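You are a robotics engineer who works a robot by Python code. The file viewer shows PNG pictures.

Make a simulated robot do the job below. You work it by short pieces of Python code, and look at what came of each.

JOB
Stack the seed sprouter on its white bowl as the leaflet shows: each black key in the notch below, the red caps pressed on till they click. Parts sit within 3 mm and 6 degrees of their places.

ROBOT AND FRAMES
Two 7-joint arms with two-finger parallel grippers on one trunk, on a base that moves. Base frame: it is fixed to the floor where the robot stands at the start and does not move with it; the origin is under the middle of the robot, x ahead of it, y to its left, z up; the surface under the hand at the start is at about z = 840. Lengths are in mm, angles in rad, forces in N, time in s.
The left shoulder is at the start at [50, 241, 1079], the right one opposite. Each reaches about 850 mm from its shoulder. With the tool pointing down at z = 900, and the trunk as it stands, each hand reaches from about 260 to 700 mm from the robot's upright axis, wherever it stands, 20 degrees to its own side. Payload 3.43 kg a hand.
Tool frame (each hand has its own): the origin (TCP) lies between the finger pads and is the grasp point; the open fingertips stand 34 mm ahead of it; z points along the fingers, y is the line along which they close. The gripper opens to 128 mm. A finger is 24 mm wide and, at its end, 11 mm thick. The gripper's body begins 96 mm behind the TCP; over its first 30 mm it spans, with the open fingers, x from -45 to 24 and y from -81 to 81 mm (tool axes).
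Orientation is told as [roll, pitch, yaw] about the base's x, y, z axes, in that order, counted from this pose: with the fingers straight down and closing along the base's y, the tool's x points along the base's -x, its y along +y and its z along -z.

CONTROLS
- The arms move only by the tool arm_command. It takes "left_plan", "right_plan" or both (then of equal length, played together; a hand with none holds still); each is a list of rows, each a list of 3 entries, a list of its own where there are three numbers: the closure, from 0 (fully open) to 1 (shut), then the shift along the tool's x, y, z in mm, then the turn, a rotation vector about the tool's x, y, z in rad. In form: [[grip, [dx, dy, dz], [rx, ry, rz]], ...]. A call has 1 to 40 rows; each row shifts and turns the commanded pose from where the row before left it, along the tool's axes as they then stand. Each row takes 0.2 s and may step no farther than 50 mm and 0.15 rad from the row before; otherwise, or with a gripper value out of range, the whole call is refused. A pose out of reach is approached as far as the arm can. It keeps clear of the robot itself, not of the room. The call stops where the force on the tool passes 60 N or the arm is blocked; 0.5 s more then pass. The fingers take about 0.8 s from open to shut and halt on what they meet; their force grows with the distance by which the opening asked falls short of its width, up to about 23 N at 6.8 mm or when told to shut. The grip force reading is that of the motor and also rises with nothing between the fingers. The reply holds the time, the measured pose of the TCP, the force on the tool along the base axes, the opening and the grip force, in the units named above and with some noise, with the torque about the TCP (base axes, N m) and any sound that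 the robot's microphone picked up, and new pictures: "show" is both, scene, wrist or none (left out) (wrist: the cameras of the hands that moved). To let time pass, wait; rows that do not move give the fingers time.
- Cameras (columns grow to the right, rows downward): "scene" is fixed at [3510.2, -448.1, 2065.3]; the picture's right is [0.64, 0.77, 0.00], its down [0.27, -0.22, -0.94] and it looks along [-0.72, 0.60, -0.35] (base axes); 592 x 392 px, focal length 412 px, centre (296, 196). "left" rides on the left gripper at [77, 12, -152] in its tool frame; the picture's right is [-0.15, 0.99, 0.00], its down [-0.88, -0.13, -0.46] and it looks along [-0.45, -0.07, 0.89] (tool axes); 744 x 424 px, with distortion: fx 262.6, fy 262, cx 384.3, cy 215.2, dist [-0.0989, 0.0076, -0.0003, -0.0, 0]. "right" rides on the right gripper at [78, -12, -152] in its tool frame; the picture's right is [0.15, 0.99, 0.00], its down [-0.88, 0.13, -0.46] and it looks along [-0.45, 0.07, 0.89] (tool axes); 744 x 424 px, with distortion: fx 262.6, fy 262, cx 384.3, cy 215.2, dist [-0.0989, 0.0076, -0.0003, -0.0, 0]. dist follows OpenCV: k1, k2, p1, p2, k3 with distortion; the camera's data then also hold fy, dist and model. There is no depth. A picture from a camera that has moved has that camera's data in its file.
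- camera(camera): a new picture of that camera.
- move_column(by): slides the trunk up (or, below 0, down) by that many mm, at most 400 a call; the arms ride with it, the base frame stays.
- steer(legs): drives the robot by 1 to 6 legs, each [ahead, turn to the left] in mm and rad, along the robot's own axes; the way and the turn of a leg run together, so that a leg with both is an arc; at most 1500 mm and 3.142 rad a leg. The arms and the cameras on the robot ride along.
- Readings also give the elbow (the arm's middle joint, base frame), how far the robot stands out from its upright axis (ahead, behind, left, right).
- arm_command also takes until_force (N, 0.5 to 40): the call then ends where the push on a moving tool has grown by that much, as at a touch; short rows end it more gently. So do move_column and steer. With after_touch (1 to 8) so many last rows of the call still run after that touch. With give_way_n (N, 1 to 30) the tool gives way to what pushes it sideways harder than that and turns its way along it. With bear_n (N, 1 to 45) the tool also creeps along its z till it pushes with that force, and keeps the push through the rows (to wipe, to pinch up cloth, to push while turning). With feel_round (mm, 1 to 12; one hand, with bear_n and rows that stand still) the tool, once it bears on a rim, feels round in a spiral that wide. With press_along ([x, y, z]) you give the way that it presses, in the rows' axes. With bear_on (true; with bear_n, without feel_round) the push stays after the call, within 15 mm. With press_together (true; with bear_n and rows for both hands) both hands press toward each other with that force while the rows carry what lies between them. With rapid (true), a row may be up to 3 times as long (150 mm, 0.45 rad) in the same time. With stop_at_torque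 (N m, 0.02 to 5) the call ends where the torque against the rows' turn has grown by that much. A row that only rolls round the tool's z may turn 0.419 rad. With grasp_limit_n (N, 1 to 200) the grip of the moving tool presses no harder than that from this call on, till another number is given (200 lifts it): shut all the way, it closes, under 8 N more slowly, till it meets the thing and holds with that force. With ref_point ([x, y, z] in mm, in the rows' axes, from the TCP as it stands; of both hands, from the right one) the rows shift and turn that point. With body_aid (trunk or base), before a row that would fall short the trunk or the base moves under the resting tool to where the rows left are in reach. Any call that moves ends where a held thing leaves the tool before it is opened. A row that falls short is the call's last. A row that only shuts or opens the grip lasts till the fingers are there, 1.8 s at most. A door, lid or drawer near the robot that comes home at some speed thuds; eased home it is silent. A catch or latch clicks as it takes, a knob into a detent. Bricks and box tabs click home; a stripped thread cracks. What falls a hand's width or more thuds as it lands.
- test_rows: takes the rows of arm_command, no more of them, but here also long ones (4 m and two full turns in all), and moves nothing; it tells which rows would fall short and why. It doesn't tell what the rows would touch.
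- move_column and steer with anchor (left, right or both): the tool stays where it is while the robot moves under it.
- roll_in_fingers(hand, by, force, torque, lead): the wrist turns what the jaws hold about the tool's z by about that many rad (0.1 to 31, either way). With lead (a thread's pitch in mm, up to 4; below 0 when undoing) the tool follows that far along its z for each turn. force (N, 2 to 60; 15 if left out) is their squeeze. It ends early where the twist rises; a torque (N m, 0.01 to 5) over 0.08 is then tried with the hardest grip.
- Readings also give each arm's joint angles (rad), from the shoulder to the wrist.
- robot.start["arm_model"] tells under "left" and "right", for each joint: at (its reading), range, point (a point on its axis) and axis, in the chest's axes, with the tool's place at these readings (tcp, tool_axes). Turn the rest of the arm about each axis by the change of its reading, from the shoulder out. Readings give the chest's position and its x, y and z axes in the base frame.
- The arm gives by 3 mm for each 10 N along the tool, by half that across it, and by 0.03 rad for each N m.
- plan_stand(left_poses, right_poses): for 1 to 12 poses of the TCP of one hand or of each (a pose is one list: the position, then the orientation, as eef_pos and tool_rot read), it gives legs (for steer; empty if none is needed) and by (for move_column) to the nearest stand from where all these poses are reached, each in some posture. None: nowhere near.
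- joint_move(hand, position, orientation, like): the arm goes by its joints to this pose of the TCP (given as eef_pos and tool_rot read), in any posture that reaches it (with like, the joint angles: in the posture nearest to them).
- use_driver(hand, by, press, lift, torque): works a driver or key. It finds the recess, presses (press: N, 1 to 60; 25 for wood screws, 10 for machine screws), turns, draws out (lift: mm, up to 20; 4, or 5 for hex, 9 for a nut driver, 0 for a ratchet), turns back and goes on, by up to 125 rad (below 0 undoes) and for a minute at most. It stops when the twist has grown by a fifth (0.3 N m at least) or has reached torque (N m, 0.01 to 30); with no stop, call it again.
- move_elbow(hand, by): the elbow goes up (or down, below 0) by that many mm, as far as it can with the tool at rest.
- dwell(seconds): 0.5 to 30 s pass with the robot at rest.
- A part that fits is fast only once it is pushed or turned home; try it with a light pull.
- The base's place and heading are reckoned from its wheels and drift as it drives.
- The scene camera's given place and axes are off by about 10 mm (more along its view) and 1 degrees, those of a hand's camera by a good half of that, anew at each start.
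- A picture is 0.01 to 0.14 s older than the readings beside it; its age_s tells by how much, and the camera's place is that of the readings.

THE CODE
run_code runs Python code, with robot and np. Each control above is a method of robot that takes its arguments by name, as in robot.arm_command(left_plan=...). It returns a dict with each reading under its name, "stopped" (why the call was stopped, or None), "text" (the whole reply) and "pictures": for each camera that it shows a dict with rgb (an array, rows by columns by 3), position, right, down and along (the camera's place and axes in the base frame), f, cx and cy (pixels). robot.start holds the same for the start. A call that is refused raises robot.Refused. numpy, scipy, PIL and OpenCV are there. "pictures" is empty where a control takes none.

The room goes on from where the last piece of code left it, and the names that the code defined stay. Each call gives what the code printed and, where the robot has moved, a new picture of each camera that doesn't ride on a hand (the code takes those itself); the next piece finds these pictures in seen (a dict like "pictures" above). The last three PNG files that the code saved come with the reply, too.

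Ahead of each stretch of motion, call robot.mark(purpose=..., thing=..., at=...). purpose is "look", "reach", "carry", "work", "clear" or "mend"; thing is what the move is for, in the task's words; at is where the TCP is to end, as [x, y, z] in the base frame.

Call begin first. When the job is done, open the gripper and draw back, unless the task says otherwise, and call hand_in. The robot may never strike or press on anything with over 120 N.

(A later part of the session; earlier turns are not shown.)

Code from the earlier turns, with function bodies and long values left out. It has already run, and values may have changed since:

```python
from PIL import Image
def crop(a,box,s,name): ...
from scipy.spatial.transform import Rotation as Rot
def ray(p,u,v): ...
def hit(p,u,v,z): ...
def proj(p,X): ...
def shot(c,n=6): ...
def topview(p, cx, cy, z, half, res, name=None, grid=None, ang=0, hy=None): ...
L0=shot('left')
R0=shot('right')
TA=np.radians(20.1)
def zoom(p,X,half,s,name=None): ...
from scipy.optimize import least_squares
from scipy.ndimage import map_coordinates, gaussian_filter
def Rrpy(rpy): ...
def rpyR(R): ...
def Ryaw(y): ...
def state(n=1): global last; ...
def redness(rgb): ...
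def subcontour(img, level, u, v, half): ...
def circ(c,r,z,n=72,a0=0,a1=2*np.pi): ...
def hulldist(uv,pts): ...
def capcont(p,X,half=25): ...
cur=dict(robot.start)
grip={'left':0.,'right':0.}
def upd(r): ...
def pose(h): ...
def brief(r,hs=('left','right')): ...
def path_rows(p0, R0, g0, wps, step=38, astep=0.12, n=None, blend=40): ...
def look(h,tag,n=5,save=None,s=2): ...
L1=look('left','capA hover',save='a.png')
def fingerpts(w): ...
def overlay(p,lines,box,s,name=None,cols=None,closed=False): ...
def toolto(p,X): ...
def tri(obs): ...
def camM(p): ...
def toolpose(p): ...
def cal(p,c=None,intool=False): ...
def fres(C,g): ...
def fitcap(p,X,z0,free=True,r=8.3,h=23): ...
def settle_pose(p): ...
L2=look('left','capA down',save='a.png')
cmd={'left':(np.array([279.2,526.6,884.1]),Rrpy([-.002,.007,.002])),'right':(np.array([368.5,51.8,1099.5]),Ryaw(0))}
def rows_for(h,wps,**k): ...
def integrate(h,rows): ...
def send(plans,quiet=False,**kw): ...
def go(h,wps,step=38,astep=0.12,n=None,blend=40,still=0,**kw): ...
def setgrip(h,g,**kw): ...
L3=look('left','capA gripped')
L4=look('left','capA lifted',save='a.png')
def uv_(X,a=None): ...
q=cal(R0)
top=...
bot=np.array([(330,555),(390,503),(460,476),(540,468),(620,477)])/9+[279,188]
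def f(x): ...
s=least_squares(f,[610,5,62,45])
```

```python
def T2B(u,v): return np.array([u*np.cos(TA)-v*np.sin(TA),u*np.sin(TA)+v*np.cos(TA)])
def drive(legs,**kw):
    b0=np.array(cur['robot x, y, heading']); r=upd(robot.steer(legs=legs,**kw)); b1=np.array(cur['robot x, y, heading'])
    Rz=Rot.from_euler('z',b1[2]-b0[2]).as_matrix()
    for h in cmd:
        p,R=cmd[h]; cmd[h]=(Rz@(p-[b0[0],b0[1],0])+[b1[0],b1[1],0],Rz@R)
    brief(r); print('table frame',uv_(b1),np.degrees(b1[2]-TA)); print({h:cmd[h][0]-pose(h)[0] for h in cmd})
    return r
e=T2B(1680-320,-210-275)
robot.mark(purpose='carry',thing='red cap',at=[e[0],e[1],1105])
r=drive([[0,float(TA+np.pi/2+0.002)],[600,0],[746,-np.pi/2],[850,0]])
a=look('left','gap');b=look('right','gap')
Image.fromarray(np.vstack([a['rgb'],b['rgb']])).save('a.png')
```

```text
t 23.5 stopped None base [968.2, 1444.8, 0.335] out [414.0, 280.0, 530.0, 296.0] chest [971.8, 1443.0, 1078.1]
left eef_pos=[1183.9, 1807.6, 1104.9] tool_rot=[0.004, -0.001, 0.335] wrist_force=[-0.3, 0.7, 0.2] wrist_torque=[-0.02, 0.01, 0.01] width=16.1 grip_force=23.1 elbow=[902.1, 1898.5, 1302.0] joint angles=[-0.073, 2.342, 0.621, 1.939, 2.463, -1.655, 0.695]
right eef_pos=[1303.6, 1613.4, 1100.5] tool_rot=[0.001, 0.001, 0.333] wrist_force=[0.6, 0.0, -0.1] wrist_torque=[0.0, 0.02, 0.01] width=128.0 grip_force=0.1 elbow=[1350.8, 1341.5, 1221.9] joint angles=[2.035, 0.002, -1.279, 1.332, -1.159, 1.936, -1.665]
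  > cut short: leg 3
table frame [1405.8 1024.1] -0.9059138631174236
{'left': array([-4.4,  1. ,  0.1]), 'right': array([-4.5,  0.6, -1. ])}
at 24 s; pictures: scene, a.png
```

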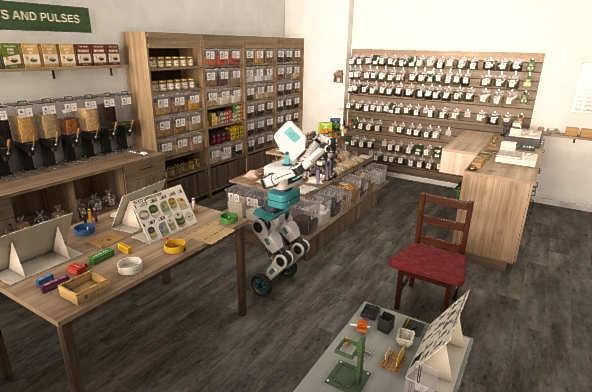

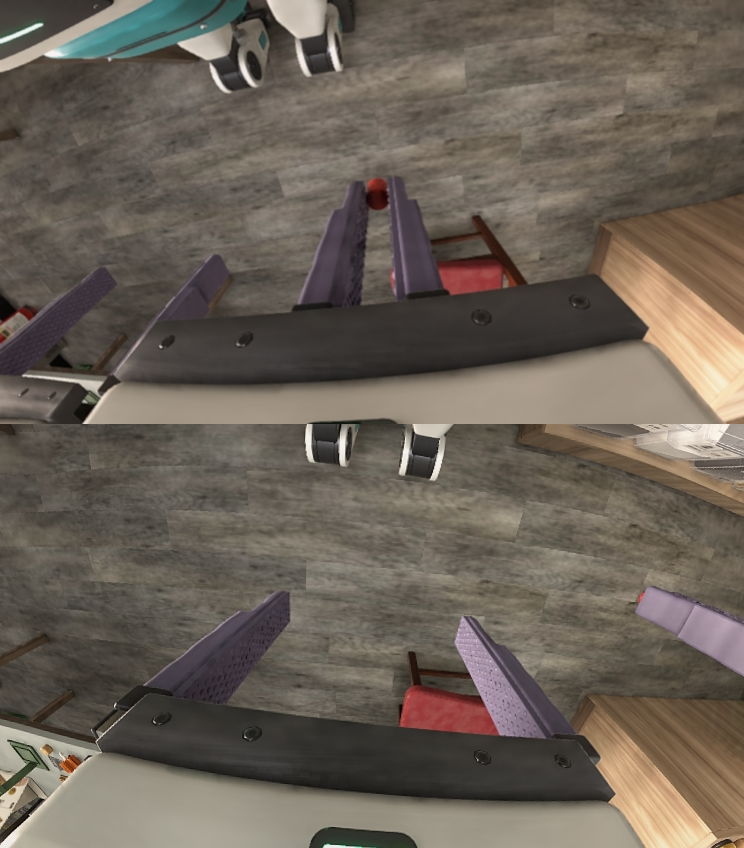

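```python
print(r['text'])
for h in cmd: cmd[h]=pose(h)
qa,qb=cal(a),cal(b)
for n,(q,u,v) in dict(isl=(qb,517,447-424),chair=(qb,412,653-424),chairL=(qa,476,216),tleg=(qa,15,135),t2a=(qb,45,637-424),t2b=(qb,72,693-424)).items():
    print(n,uv_(hit(q,u,v,0)))
print('chair start',uv_(hit(cal(L4),1385/2,525/2,0)),uv_(hit(cal(L2),1385/2,591/2,0)))
S1=shot('scene',6)
P=np.array([cur['right_eef_pos'],cur['left_eef_pos'],[*cur['robot x, y, heading'][:2],0]])
print(proj(S1,P)); crop(S1['rgb'],(200,100,400,330),5,'a.png')
Image.fromarray(b['rgb']).resize((1488,848),Image.BICUBIC).save('b.png')
```

```text
t: 23.5
left_eef_pos: [1183.9, 1807.6, 1104.9]
left_tool_rot: [0.004, -0.001, 0.335]
left_wrist_force: [-0.3, 0.7, 0.2]
left_wrist_torque: [-0.02, 0.01, 0.01]
left_width: 16.1
left_grip_force: 23.1
left_joint angles: [-0.073, 2.342, 0.621, 1.939, 2.463, -1.655, 0.695]
left_elbow: [902.1, 1898.5, 1302.0]
right_eef_pos: [1303.6, 1613.4, 1100.5]
right_tool_rot: [0.001, 0.001, 0.333]
right_wrist_force: [0.6, 0.0, -0.1]
right_wrist_torque: [0.0, 0.02, 0.01]
right_width: 128.0
right_grip_force: 0.1
right_joint angles: [2.035, 0.002, -1.279, 1.332, -1.159, 1.936, -1.665]
right_elbow: [1350.8, 1341.5, 1221.9]
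trunk travel left (down, up): [-249.0, 152.0]
robot x, y, heading: [968.2, 1444.8, 0.335]
stands out: [414.0, 280.0, 530.0, 296.0]
chest position: [971.8, 1443.0, 1078.1]
chest axes: [[0.9449, 0.3273, 0.0004], [-0.3273, 0.9449, 0.0], [-0.0004, -0.0002, 1.0]]
cut short: leg 3
isl [1376.1 1580.2]
chair [2405.1 1313.5]
chairL [2389.7 1706.5]
tleg [1410.8 -882.4]
t2a [ 2616.8 -1103.2]
t2b [ 3084.9 -1087.5]
chair start [2322. 1695.] [2337.  1705.1]
[[319.3 178.4]
 [326.8 169.8]
 [277.5 290.5]]
at 24 s; pictures: a.png, b.png
```

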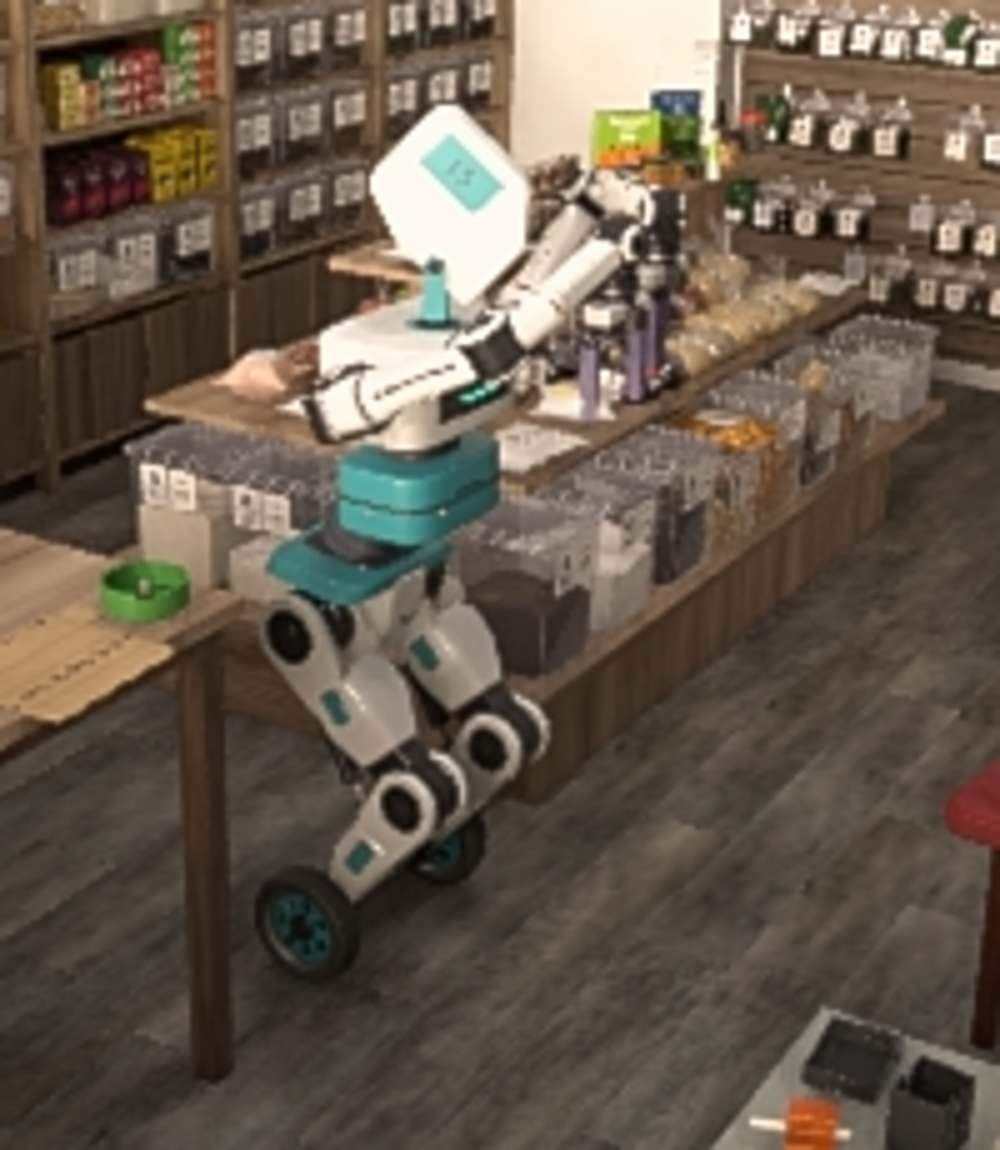

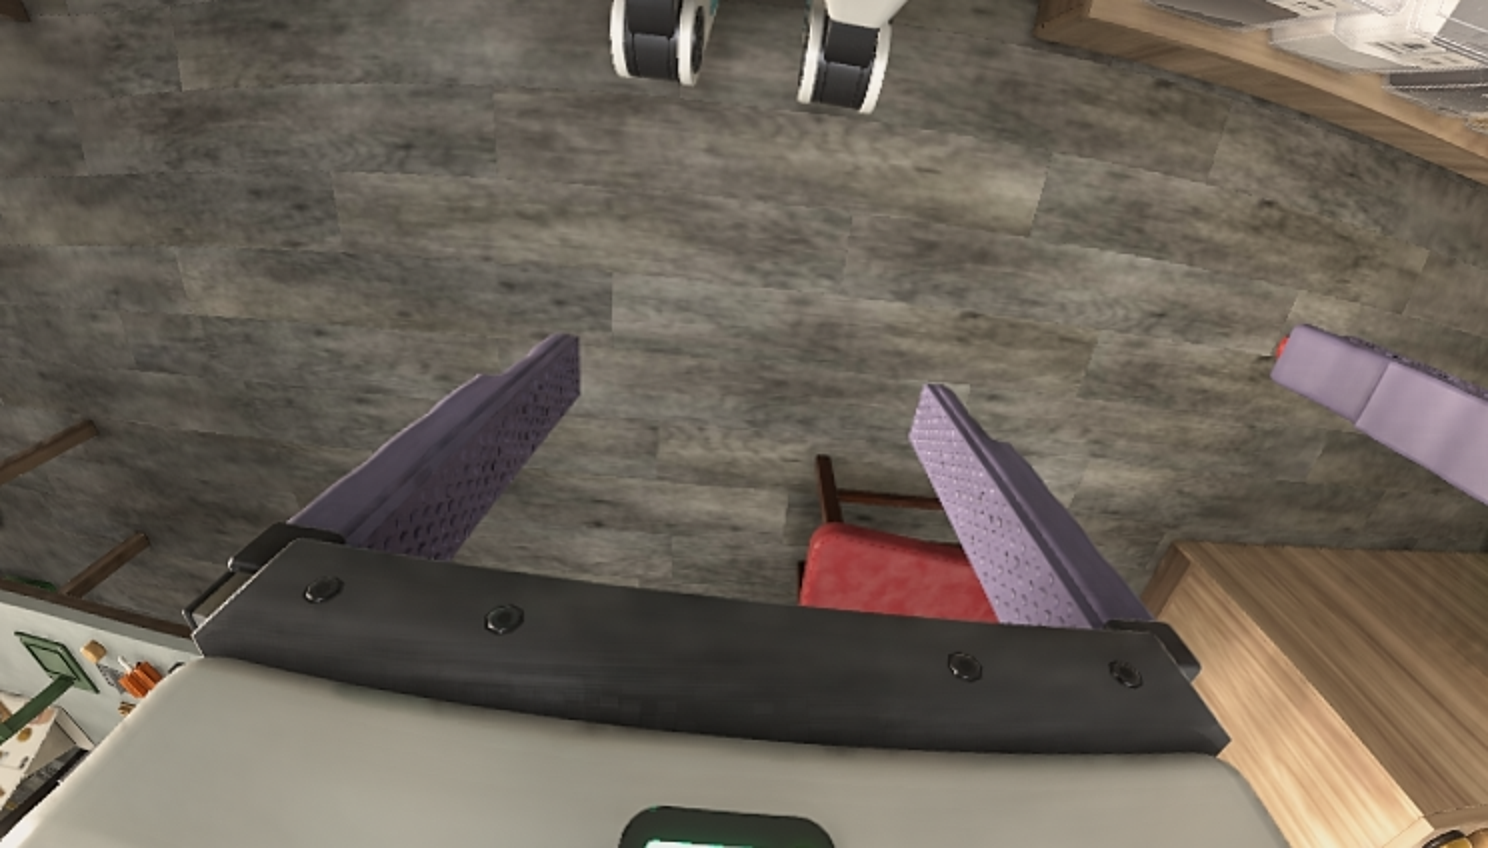

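```python
def drive(legs,**kw):
    b0=np.array(cur['robot x, y, heading']); old={h:pose(h) for h in cmd}
    r=upd(robot.steer(legs=legs,**kw)); b1=np.array(cur['robot x, y, heading'])
    for h in cmd:
        p,R=cmd[h]; p0,R0_=old[h]; p1,R1=pose(h); Rz=Rot.from_euler('z',rpyR(R1)[2]-rpyR(R0_)[2]).as_matrix()
        cmd[h]=(p1+Rz@(p-p0),Rz@R)
    brief(r); print('table frame',uv_(b1),np.degrees(b1[2]-TA))
    return r
r=drive([[700,-1.555],[560,0]])
a=look('left','farside',save='a.png');b=look('right','farside',save='b.png')
```

```text
t 30.7 stopped None base [1782.8, 681.5, -1.132] out [414.0, 280.0, 530.0, 296.0] chest [1779.8, 674.6, 1077.9]
left eef_pos=[2164.8, 500.9, 1105.0] tool_rot=[0.001, 0.001, -1.135] wrist_force=[0.1, -0.1, 1.1] wrist_torque=[0.0, 0.0, -0.03] width=16.1 grip_force=23.0 elbow=[2227.3, 792.9, 1300.7] joint angles=[-0.073, 2.342, 0.621, 1.939, 2.463, -1.655, 0.693]
right eef_pos=[1982.5, 361.1, 1100.8] tool_rot=[0.001, 0.001, -1.134] wrist_force=[0.5, -0.7, -1.3] wrist_torque=[-0.01, 0.0, -0.01] width=128.0 grip_force=0.1 elbow=[1716.1, 285.3, 1222.1] joint angles=[2.035, 0.002, -1.279, 1.333, -1.159, 1.936, -1.665]
  > cut short: leg 1
table frame [1908.4   27.3] -84.9588224088092
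at 31 s; pictures: scene, a.png, b.png
```

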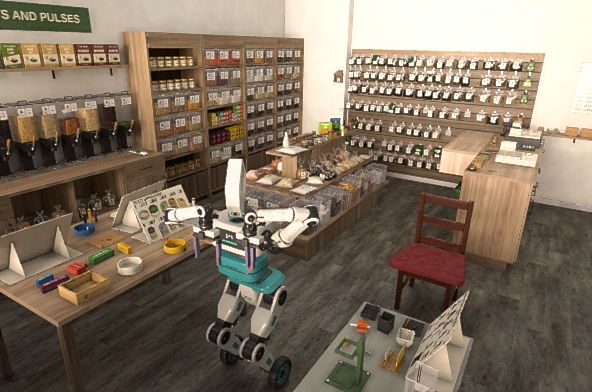

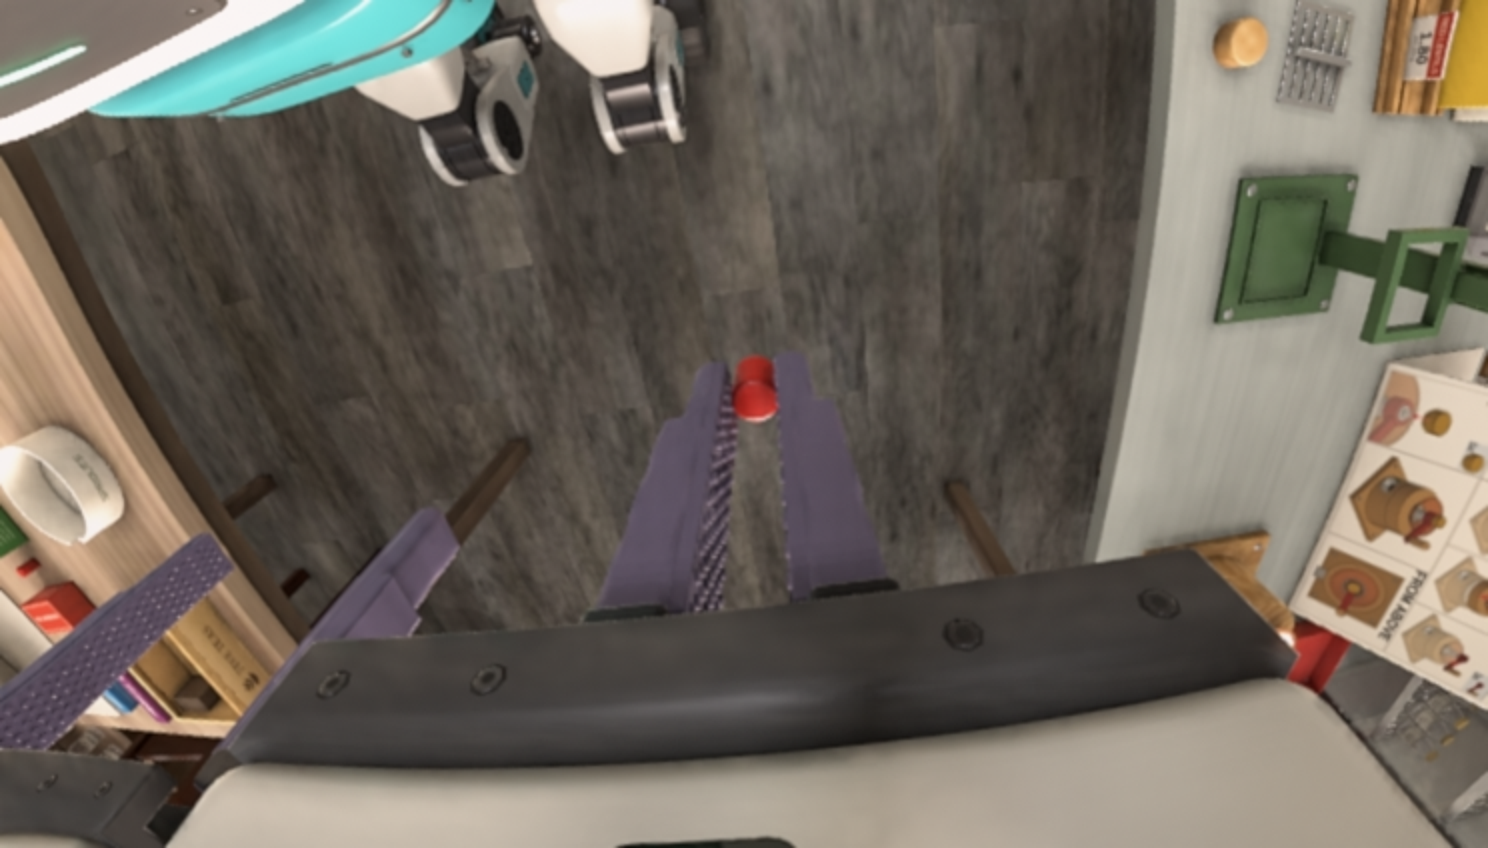

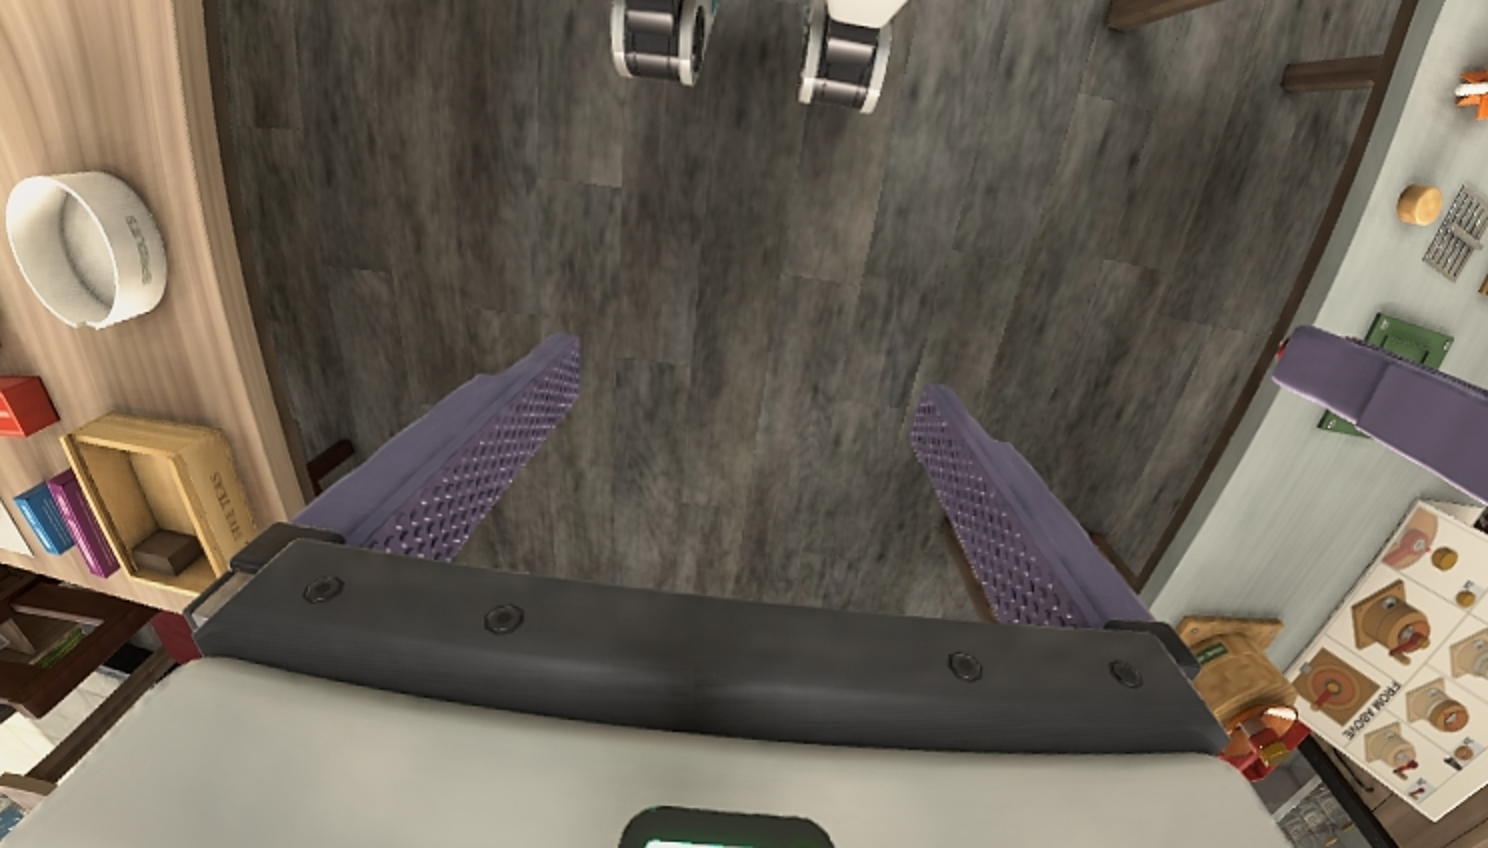

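```python
qa,qb=cal(a),cal(b)
for n,(q,u,v,z) in dict(e1=(qb,207,20,840),e2=(qb,240,290,840),e3=(qb,300,500,840),bowltop=(qb,62,250,890),notch=(qb,85,325,890),bowltopL=(qa,45,490,890),cap2=(qa,28,568,850),t2e=(qa,1172,30,840),t2e2=(qa,1100,550,840),leg=(qa,525,445,0),leg2=(qb,1112,20,0)).items():
    print(n,uv_(hit(q,u/2,v/2,z)))
c=T2B(1400,-350)
x=topview(qb,c[0],c[1],840,400,1,None,100,TA+np.pi,500); y=topview(qa,c[0],c[1],840,400,1,None,100,TA+np.pi,500)
Image.fromarray(np.hstack([x,y])).save('c.png')
```

```text
e1 [1540.7 -235.2]
e2 [1549.4 -444.5]
e3 [1569.9 -663.6]
bowltop [1412.7 -418.5]
notch [1418.4 -483.6]
bowltopL [1404.  -411.1]
cap2 [1140.4 -562.9]
t2e [2507.4 -109.9]
t2e2 [2549.3 -576.7]
leg [1507.9 -849.8]
leg2 [2601.8  210.8]
at 31 s; pictures: c.png
```

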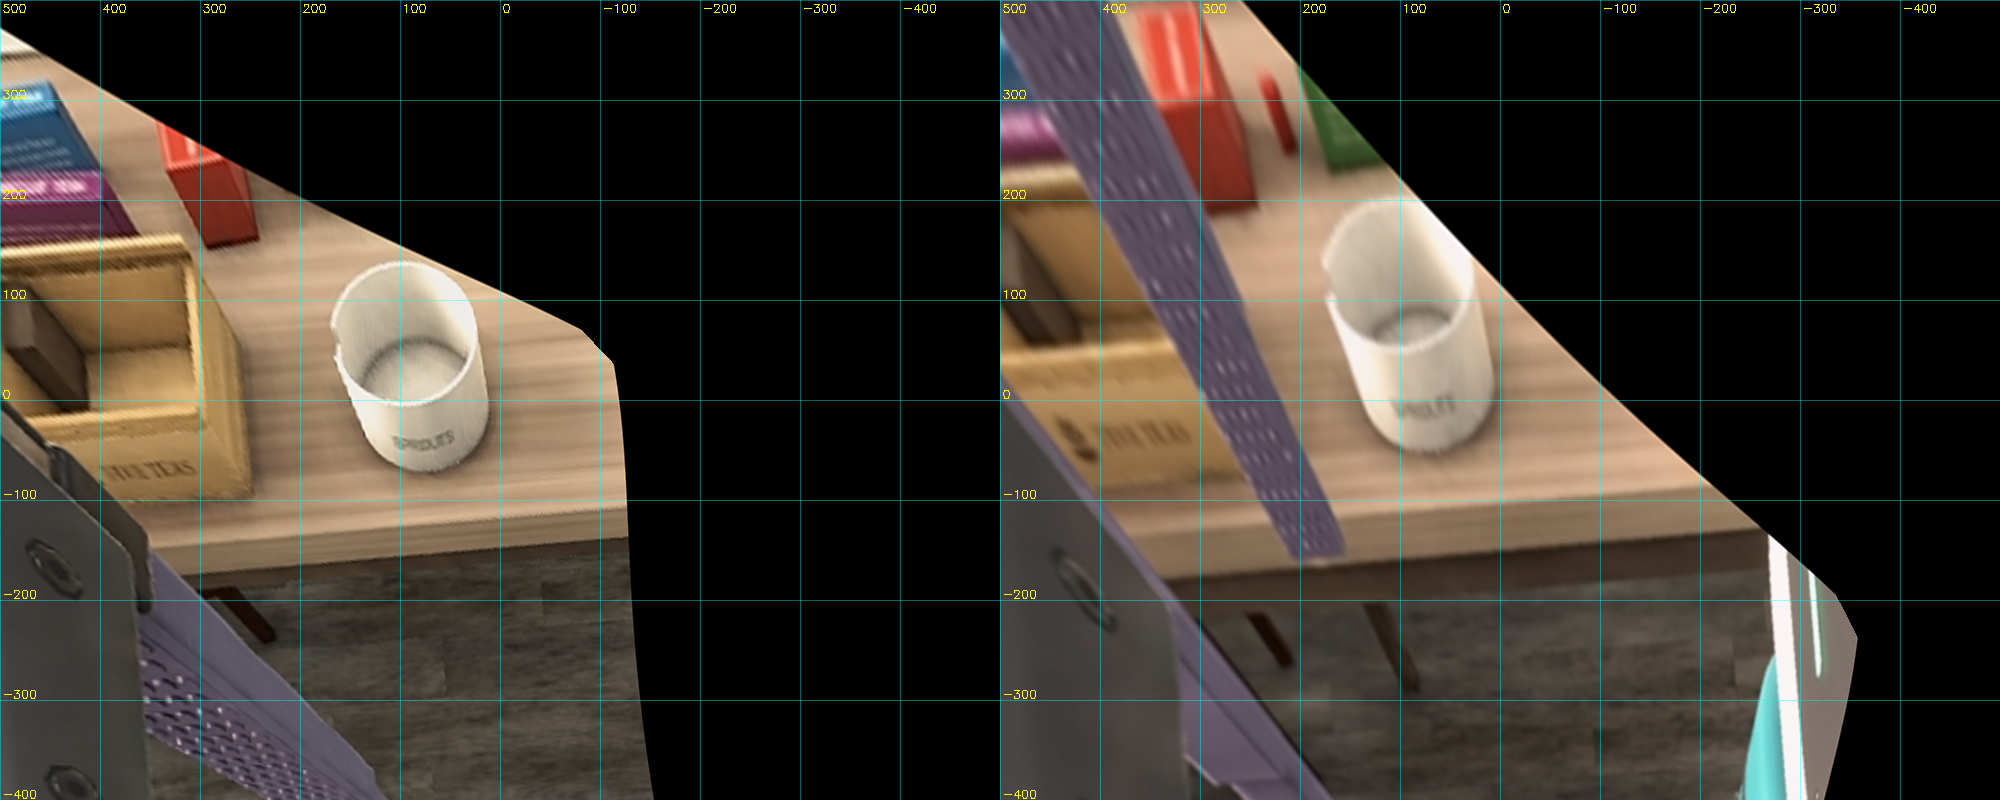

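```python
def rob2base(x,y,z):
    c=cur['chest position']; h=np.arctan2(cur['chest axes'][0][1],cur['chest axes'][0][0])
    return np.array([c[0]+x*np.cos(h)-y*np.sin(h),c[1]+x*np.sin(h)+y*np.cos(h),z])
def hdg(): return np.arctan2(cur['chest axes'][0][1],cur['chest axes'][0][0])
def base2rob(X):
    c=cur['chest position']; h=hdg(); d=np.array(X[:2])-c[:2]
    return np.array([d[0]*np.cos(h)+d[1]*np.sin(h),-d[0]*np.sin(h)+d[1]*np.cos(h)]+list(X[2:]))
def test(h,wps):
    p,R=cmd[h]; rows=[]
    for q,Q,g in wps:
        q=np.array(q,float); rows.append([g,(R.T@(q-p)).tolist(),Rot.from_matrix(R.T@Q).as_rotvec().tolist()]); p,R=q,Q
    return robot.test_rows(**{h+'_plan':rows})['text']
H=hdg()
for name,l in dict(green=[(340,-450,1050,-.5),(340,-660,890,-.8)],green2=[(340,-450,1050,-.5),(420,-720,890,-1.5)],green3=[(340,-450,1050,0),(350,-780,890,0)],green4=[(340,-450,1050,0.5),(300,-720,890,1.5)],bowl=[(350,130,930,.8)],bowl2=[(335,180,930,1.57)],bowl3=[(465,180,930,-1.57)],bowl4=[(400,245,930,0)],bowl5=[(400,180,1060,0)]).items():
    print(name,test('right',[(rob2base(x,y,z),Ryaw(H+w),.5) for x,y,z,w in l]))
for name,l in dict(cap=[(400,210,930,0)],cap2=[(655,295,1000,-1.57),(655,295,885,-1.57)],cap2b=[(655,295,1000,1.57),(655,295,885,1.57)]).items():
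    print(name,test('left',[(rob2base(x,y,z),Ryaw(H+w),.5) for x,y,z,w in l]))
```

```text
green every row is in reach
green2 every row is in reach
green3 right hand would fall short: row 2 (row 2: joint 1, 6 at its end (1 is at the shoulder); short by 298.0 mm and 0.0 rad; no clear posture reaches the last pose from here; it does with the base 200.0 mm ahead and 0.0 to the left; it does with the tool turned by [-0.105, 0.244, 0.0] rad about the base axes; with body_aid the robot looks for a place from which the rows are in reach)
green4 right hand would fall short: row 1, 2 (row 1: joint 6, 7 at its end (1 is at the shoulder); short by 47.0 mm and 0.052 rad; another posture of the arm reaches the last pose; with body_aid the robot looks for a place from which the rows are in reach)
bowl every row is in reach
bowl2 right hand would fall short: row 1 (row 1: the arm would meet the robot's body; short by 19.0 mm and 0.14 rad; no clear posture reaches the last pose from here; it does with the tool turned by [0.244, -0.087, 0.0] rad about the base axes; with body_aid the robot looks for a place from which the rows are in reach)
bowl3 right hand would fall short: row 1 (row 1: the arm would meet the robot's body; short by 70.0 mm and 0.471 rad; no clear posture reaches the last pose from here; it does with the tool turned by [0.105, -0.244, 0.0] rad about the base axes; with body_aid the robot looks for a place from which the rows are in reach)
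bowl4 right hand would fall short: row 1 (row 1: the arm would meet the robot's body; short by 126.0 mm and 0.0 rad; no clear posture reaches the last pose from here; it does with the tool turned by [0.227, -0.471, 0.0] rad about the base axes; with body_aid the robot looks for a place from which the rows are in reach)
bowl5 right hand would fall short: row 1 (row 1: the arm would meet the robot's body; short by 52.0 mm and 0.0 rad; no clear posture reaches the last pose from here; it does with the tool turned by [0.105, -0.244, 0.0] rad about the base axes; with body_aid the robot looks for a place from which the rows are in reach)
cap every row is in reach
cap2 left hand would fall short: row 1, 2 (row 1: joint 1, 2 at its end (1 is at the shoulder); short by 87.0 mm and 0.367 rad; another posture of the arm reaches the last pose; with body_aid the robot looks for a place from which the rows are in reach)
cap2b left hand would fall short: row 1, 2 (row 1: joint 1, 2 at its end (1 is at the shoulder); short by 87.0 mm and 0.367 rad; another posture of the arm reaches the last pose; with body_aid the robot looks for a place from which the rows are in reach)
at 31 s; pictures: scene
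```

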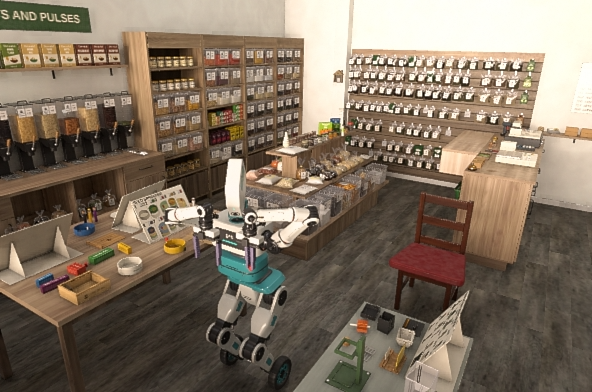

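```python
gpos=rob2base(-482,-495,880)
robot.mark(purpose='reach',thing='green tray',at=gpos.tolist())
r=drive([[0,-1.76]])
a=look('left','facing',save='a.png');b=look('right','facing',save='b.png')
print(base2rob(gpos))
```

```text
t 35.4 stopped None base [1779.2, 674.4, -2.878] out [414.0, 280.0, 530.0, 296.0] chest [1779.8, 674.5, 1077.9]
left eef_pos=[1544.2, 324.2, 1103.9] tool_rot=[0.002, -0.001, -2.877] wrist_force=[-0.2, 0.9, 0.5] wrist_torque=[-0.01, 0.04, 0.0] width=16.1 grip_force=22.7 elbow=[1819.6, 211.5, 1302.0] joint angles=[-0.075, 2.342, 0.621, 1.937, 2.463, -1.655, 0.693]
right eef_pos=[1437.5, 528.5, 1101.0] tool_rot=[0.0, 0.001, -2.879] wrist_force=[0.3, -0.1, -0.2] wrist_torque=[-0.01, -0.03, -0.01] width=128.0 grip_force=0.1 elbow=[1411.3, 803.7, 1221.4] joint angles=[2.033, 0.002, -1.279, 1.333, -1.159, 1.934, -1.663]
table frame [1902.6   21.9] -184.99725343865092
[ 570.2 -390.3  880. ]
at 35 s; pictures: scene, a.png, b.png
```

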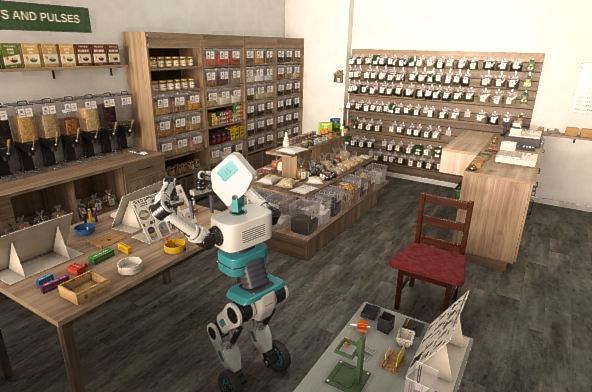

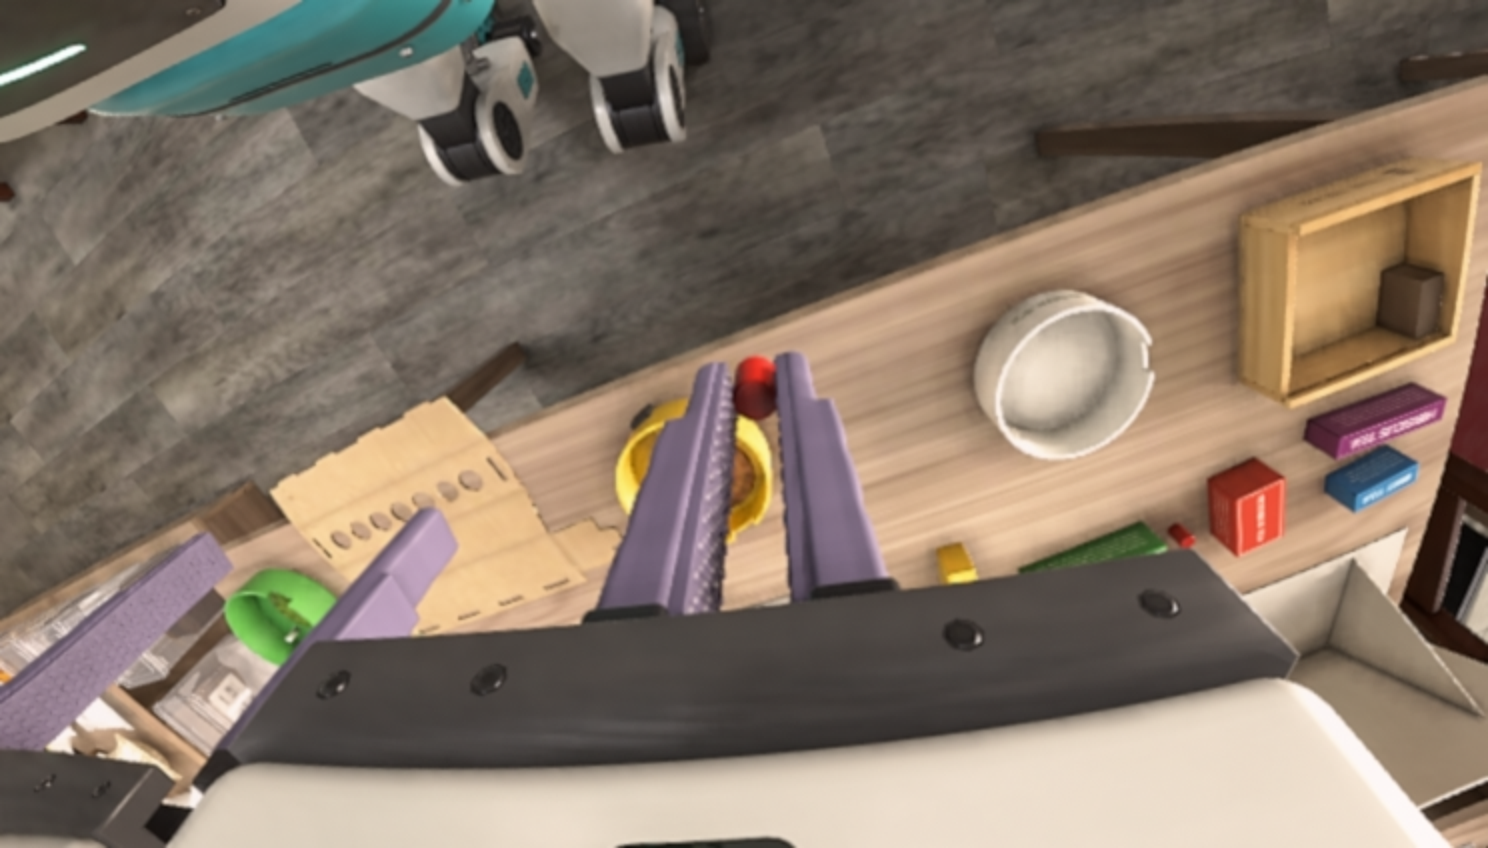

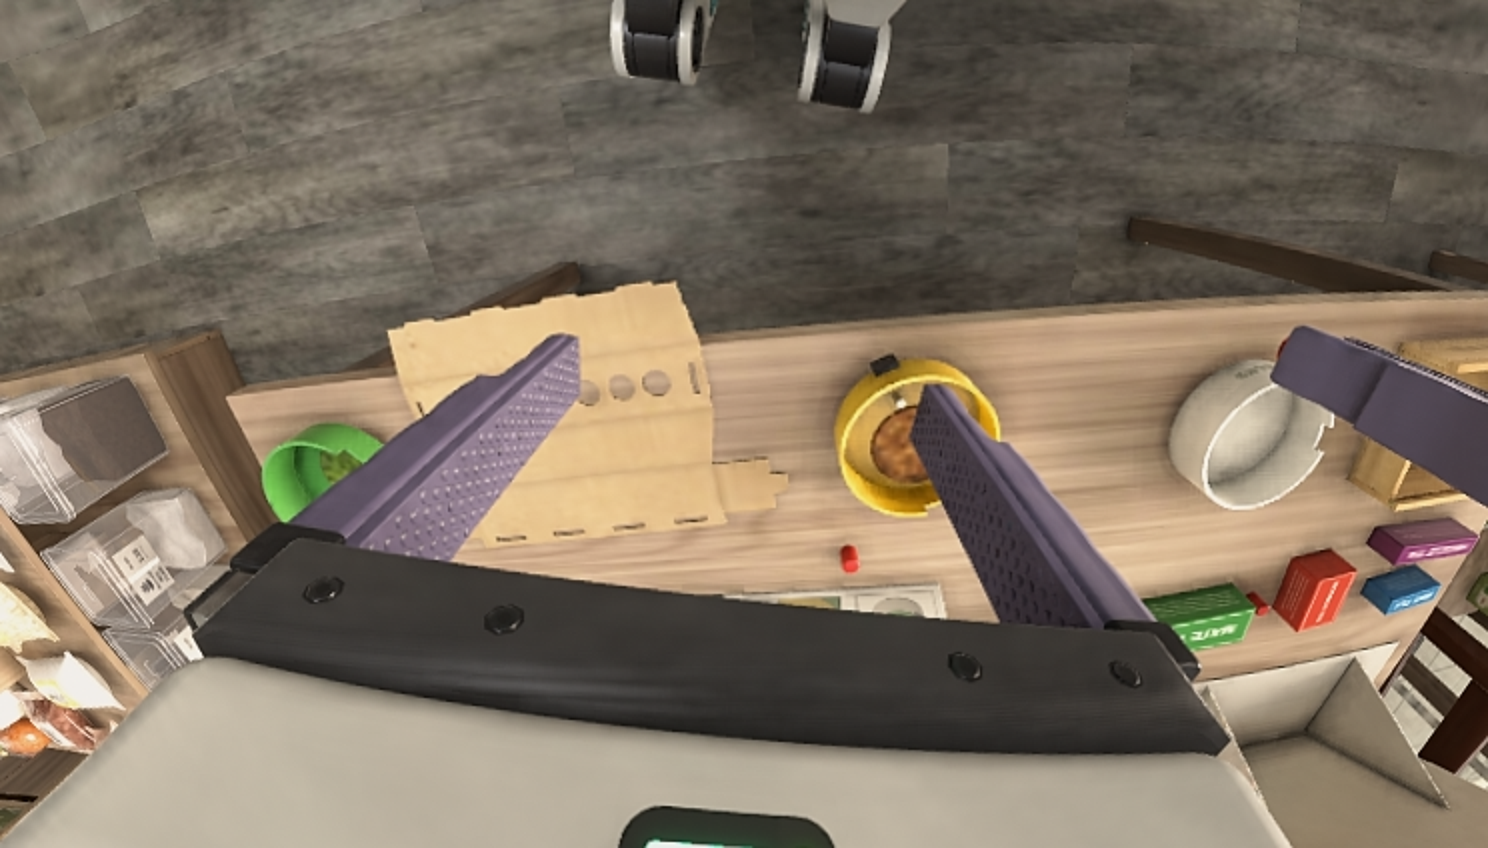

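```python
FA,FB=a,b
qa,qb=cal(a),cal(b); H=hdg()
c=rob2base(550,0,840)
x=topview(qb,c[0],c[1],880,300,0.8,None,100,H,700); y=topview(qa,c[0],c[1],880,300,0.8,None,100,H,700)
Image.fromarray(np.vstack([x,y])).save('c.png')
for n,(q,u,v,z) in dict(cap1=(qb,849,558,852),cap2=(qb,1258,603,852),cap2L=(qa,1182,535,852),gpost=(qa,292,637,870)).items():
    print(n,base2rob(hit(q,u/2,v/2,z)))
```

```text
cap1 [624.4 178.  852. ]
cap2 [640.8 692.1 852. ]
cap2L [636.5 675.  852. ]
gpost [ 636.  -336.2  870. ]
at 35 s; pictures: c.png
```

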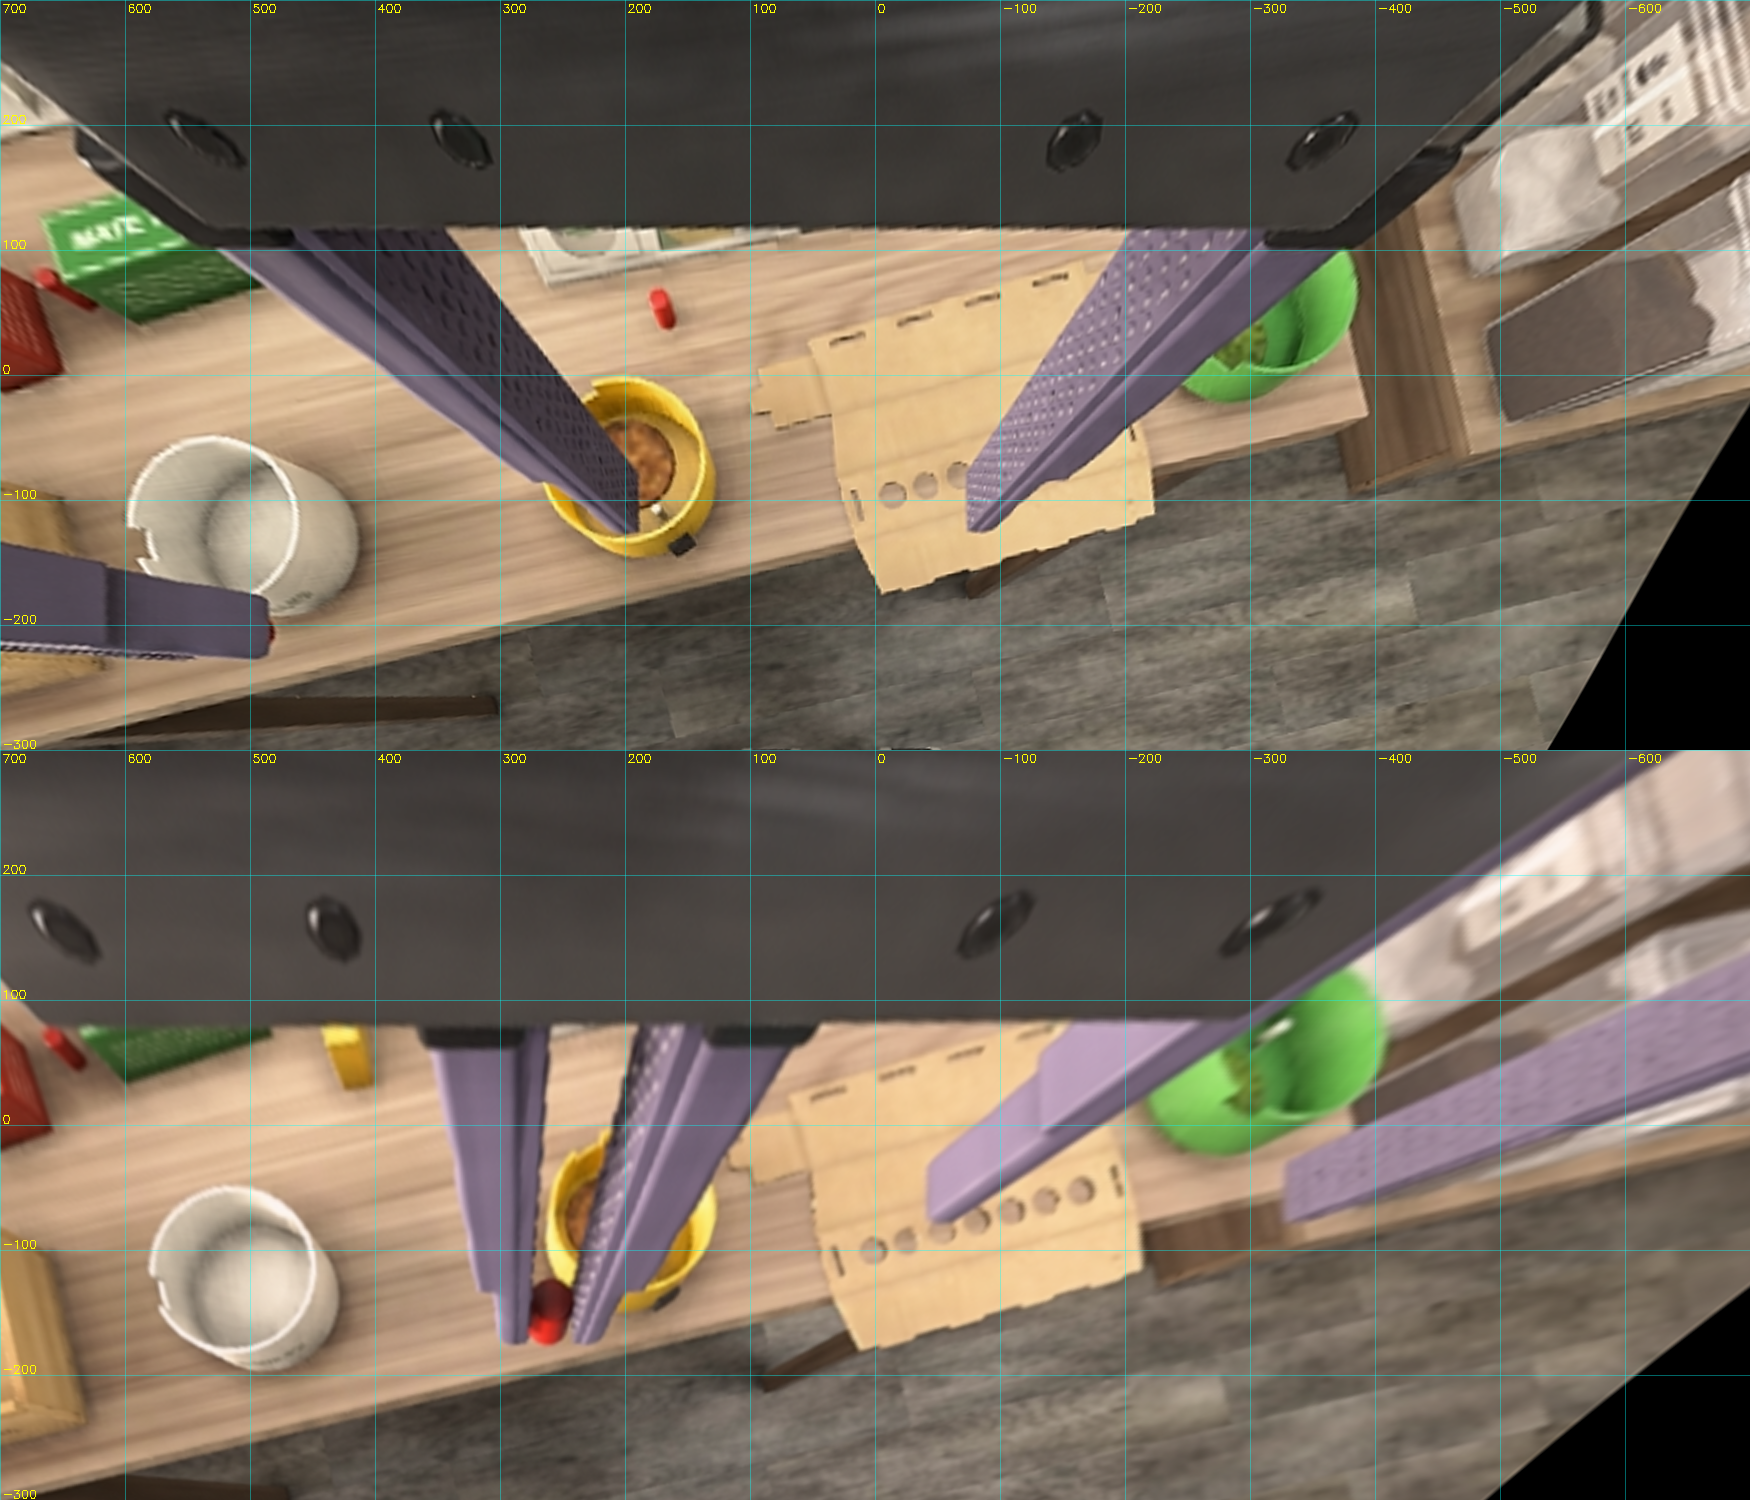

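```python
H=hdg()
wps=[(rob2base(567,-364,1050),Ryaw(H-np.radians(45)),.66),(rob2base(567,-364,960),Ryaw(H-np.radians(45)),.68)]
print(test('right',wps+[(rob2base(567,-364,890),Ryaw(H-np.radians(45)),.68)]))
robot.mark(purpose='reach',thing='green tray',at=rob2base(567,-364,893).tolist())
r=go('right',wps,blend=70)
G1=look('right','green hover',save='a.png')
```

```text
every row is in reach
t 39.6 stopped None base [1779.2, 674.4, -2.878] out [631.0, 280.0, 530.0, 502.0] chest [1779.9, 674.7, 1077.7]
right eef_pos=[1136.5, 877.4, 957.0] tool_rot=[0.006, 0.002, 2.618] wrist_force=[-0.5, 0.6, 0.2] wrist_torque=[0.01, 0.0, 0.0] width=40.9 grip_force=0.1 elbow=[1400.0, 1024.3, 1159.5] joint angles=[1.941, 0.74, -1.864, 1.073, -1.311, 1.663, -2.049]
  > right joints allow a turn about the tool's z of: [5.061, -0.873]
at 40 s; pictures: scene, a.png
```

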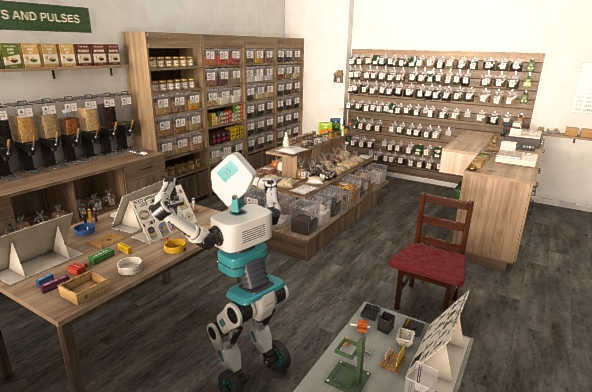

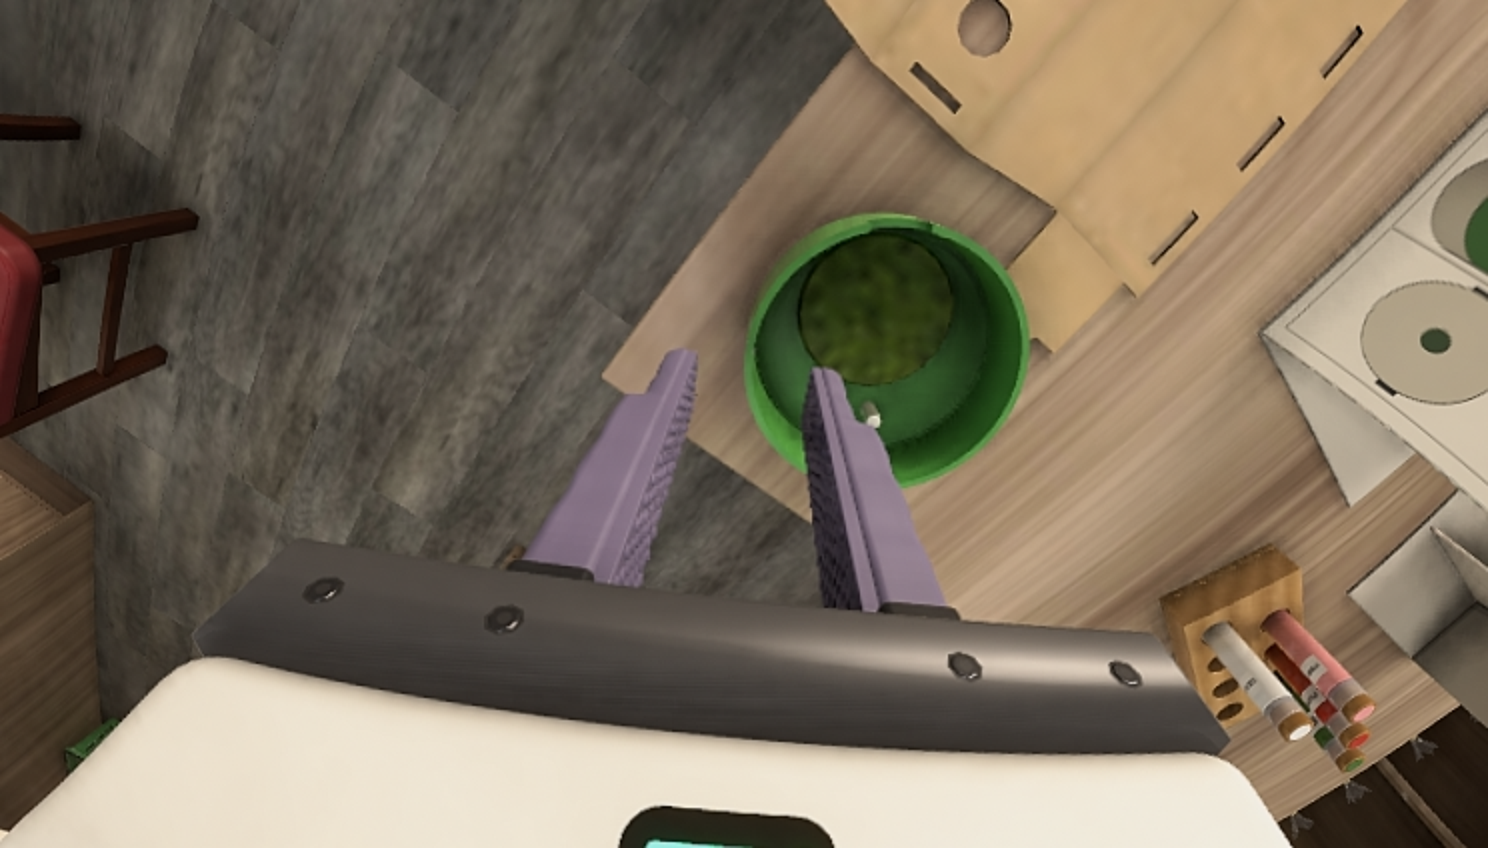

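```python
def sample(img,uv):
    return np.stack([map_coordinates(img[...,k],[uv[...,1]-.5,uv[...,0]-.5],order=1,mode='nearest') for k in range(img.shape[2])],-1)
def edgepts(p,X,Xn,w=3,feat=None,sign=0,sig=.5):
    # X: model points, Xn: points displaced along the outward normal; returns the image edge points & strength
    uv=proj(p,X); t=np.gradient(uv,axis=0); nn=np.stack([t[:,1],-t[:,0]],1); nn/=np.linalg.norm(nn,axis=1)[:,None]
    nn*=np.sign(np.sum(nn*(proj(p,Xn)-uv),1))[:,None]
    img=p['rgb'].astype(float)
    if feat is not None: img=feat(img)[...,None]
    img=gaussian_filter(img,(sig,sig,0))
    s=np.arange(-w,w+.01,.1); Q=uv[:,None,:]+s[None,:,None]*nn[:,None,:]
    g=sample(img,Q+.5*nn[:,None,:])-sample(img,Q-.5*nn[:,None,:])
    g=np.linalg.norm(g,axis=2) if sign==0 else sign*g.sum(2)
    i=g.argmax(1); gm=g.max(1); off=np.zeros(len(uv))
    for k in range(len(uv)):
        ww=np.clip(g[k]-.6*gm[k],0,None)*(abs(s-s[i[k]])<1.5); off[k]=(ww*s).sum()/max(ww.sum(),1e-9)
    ok=(i>1)&(i<len(s)-2)
    return (uv+off[:,None]*nn)[ok],gm[ok]
def arc(c,r,z,a0,a1,step=3):
    t=np.radians(np.arange(a0,a1+.01,step)); return np.stack([c[0]+r*np.cos(t),c[1]+r*np.sin(t),np.full(len(t),z)],1)
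def hits(p,uv,z): return np.array([hit(p,u,v,z) for u,v in uv])
green=lambda a:(a[...,1]-a[...,0])
q=cal(G1); T,R=q['tcp'],q['R']; print(T)
topview(q,T[0]-0,T[1]-0,879,130,.25,'a.png',20,rpyR(R)[2],150)
crop(G1['rgb'],(360,95,530,255),7,'b.png')
```

```text
[1137.2  877.4  955.9]
at 40 s; pictures: a.png, b.png
```

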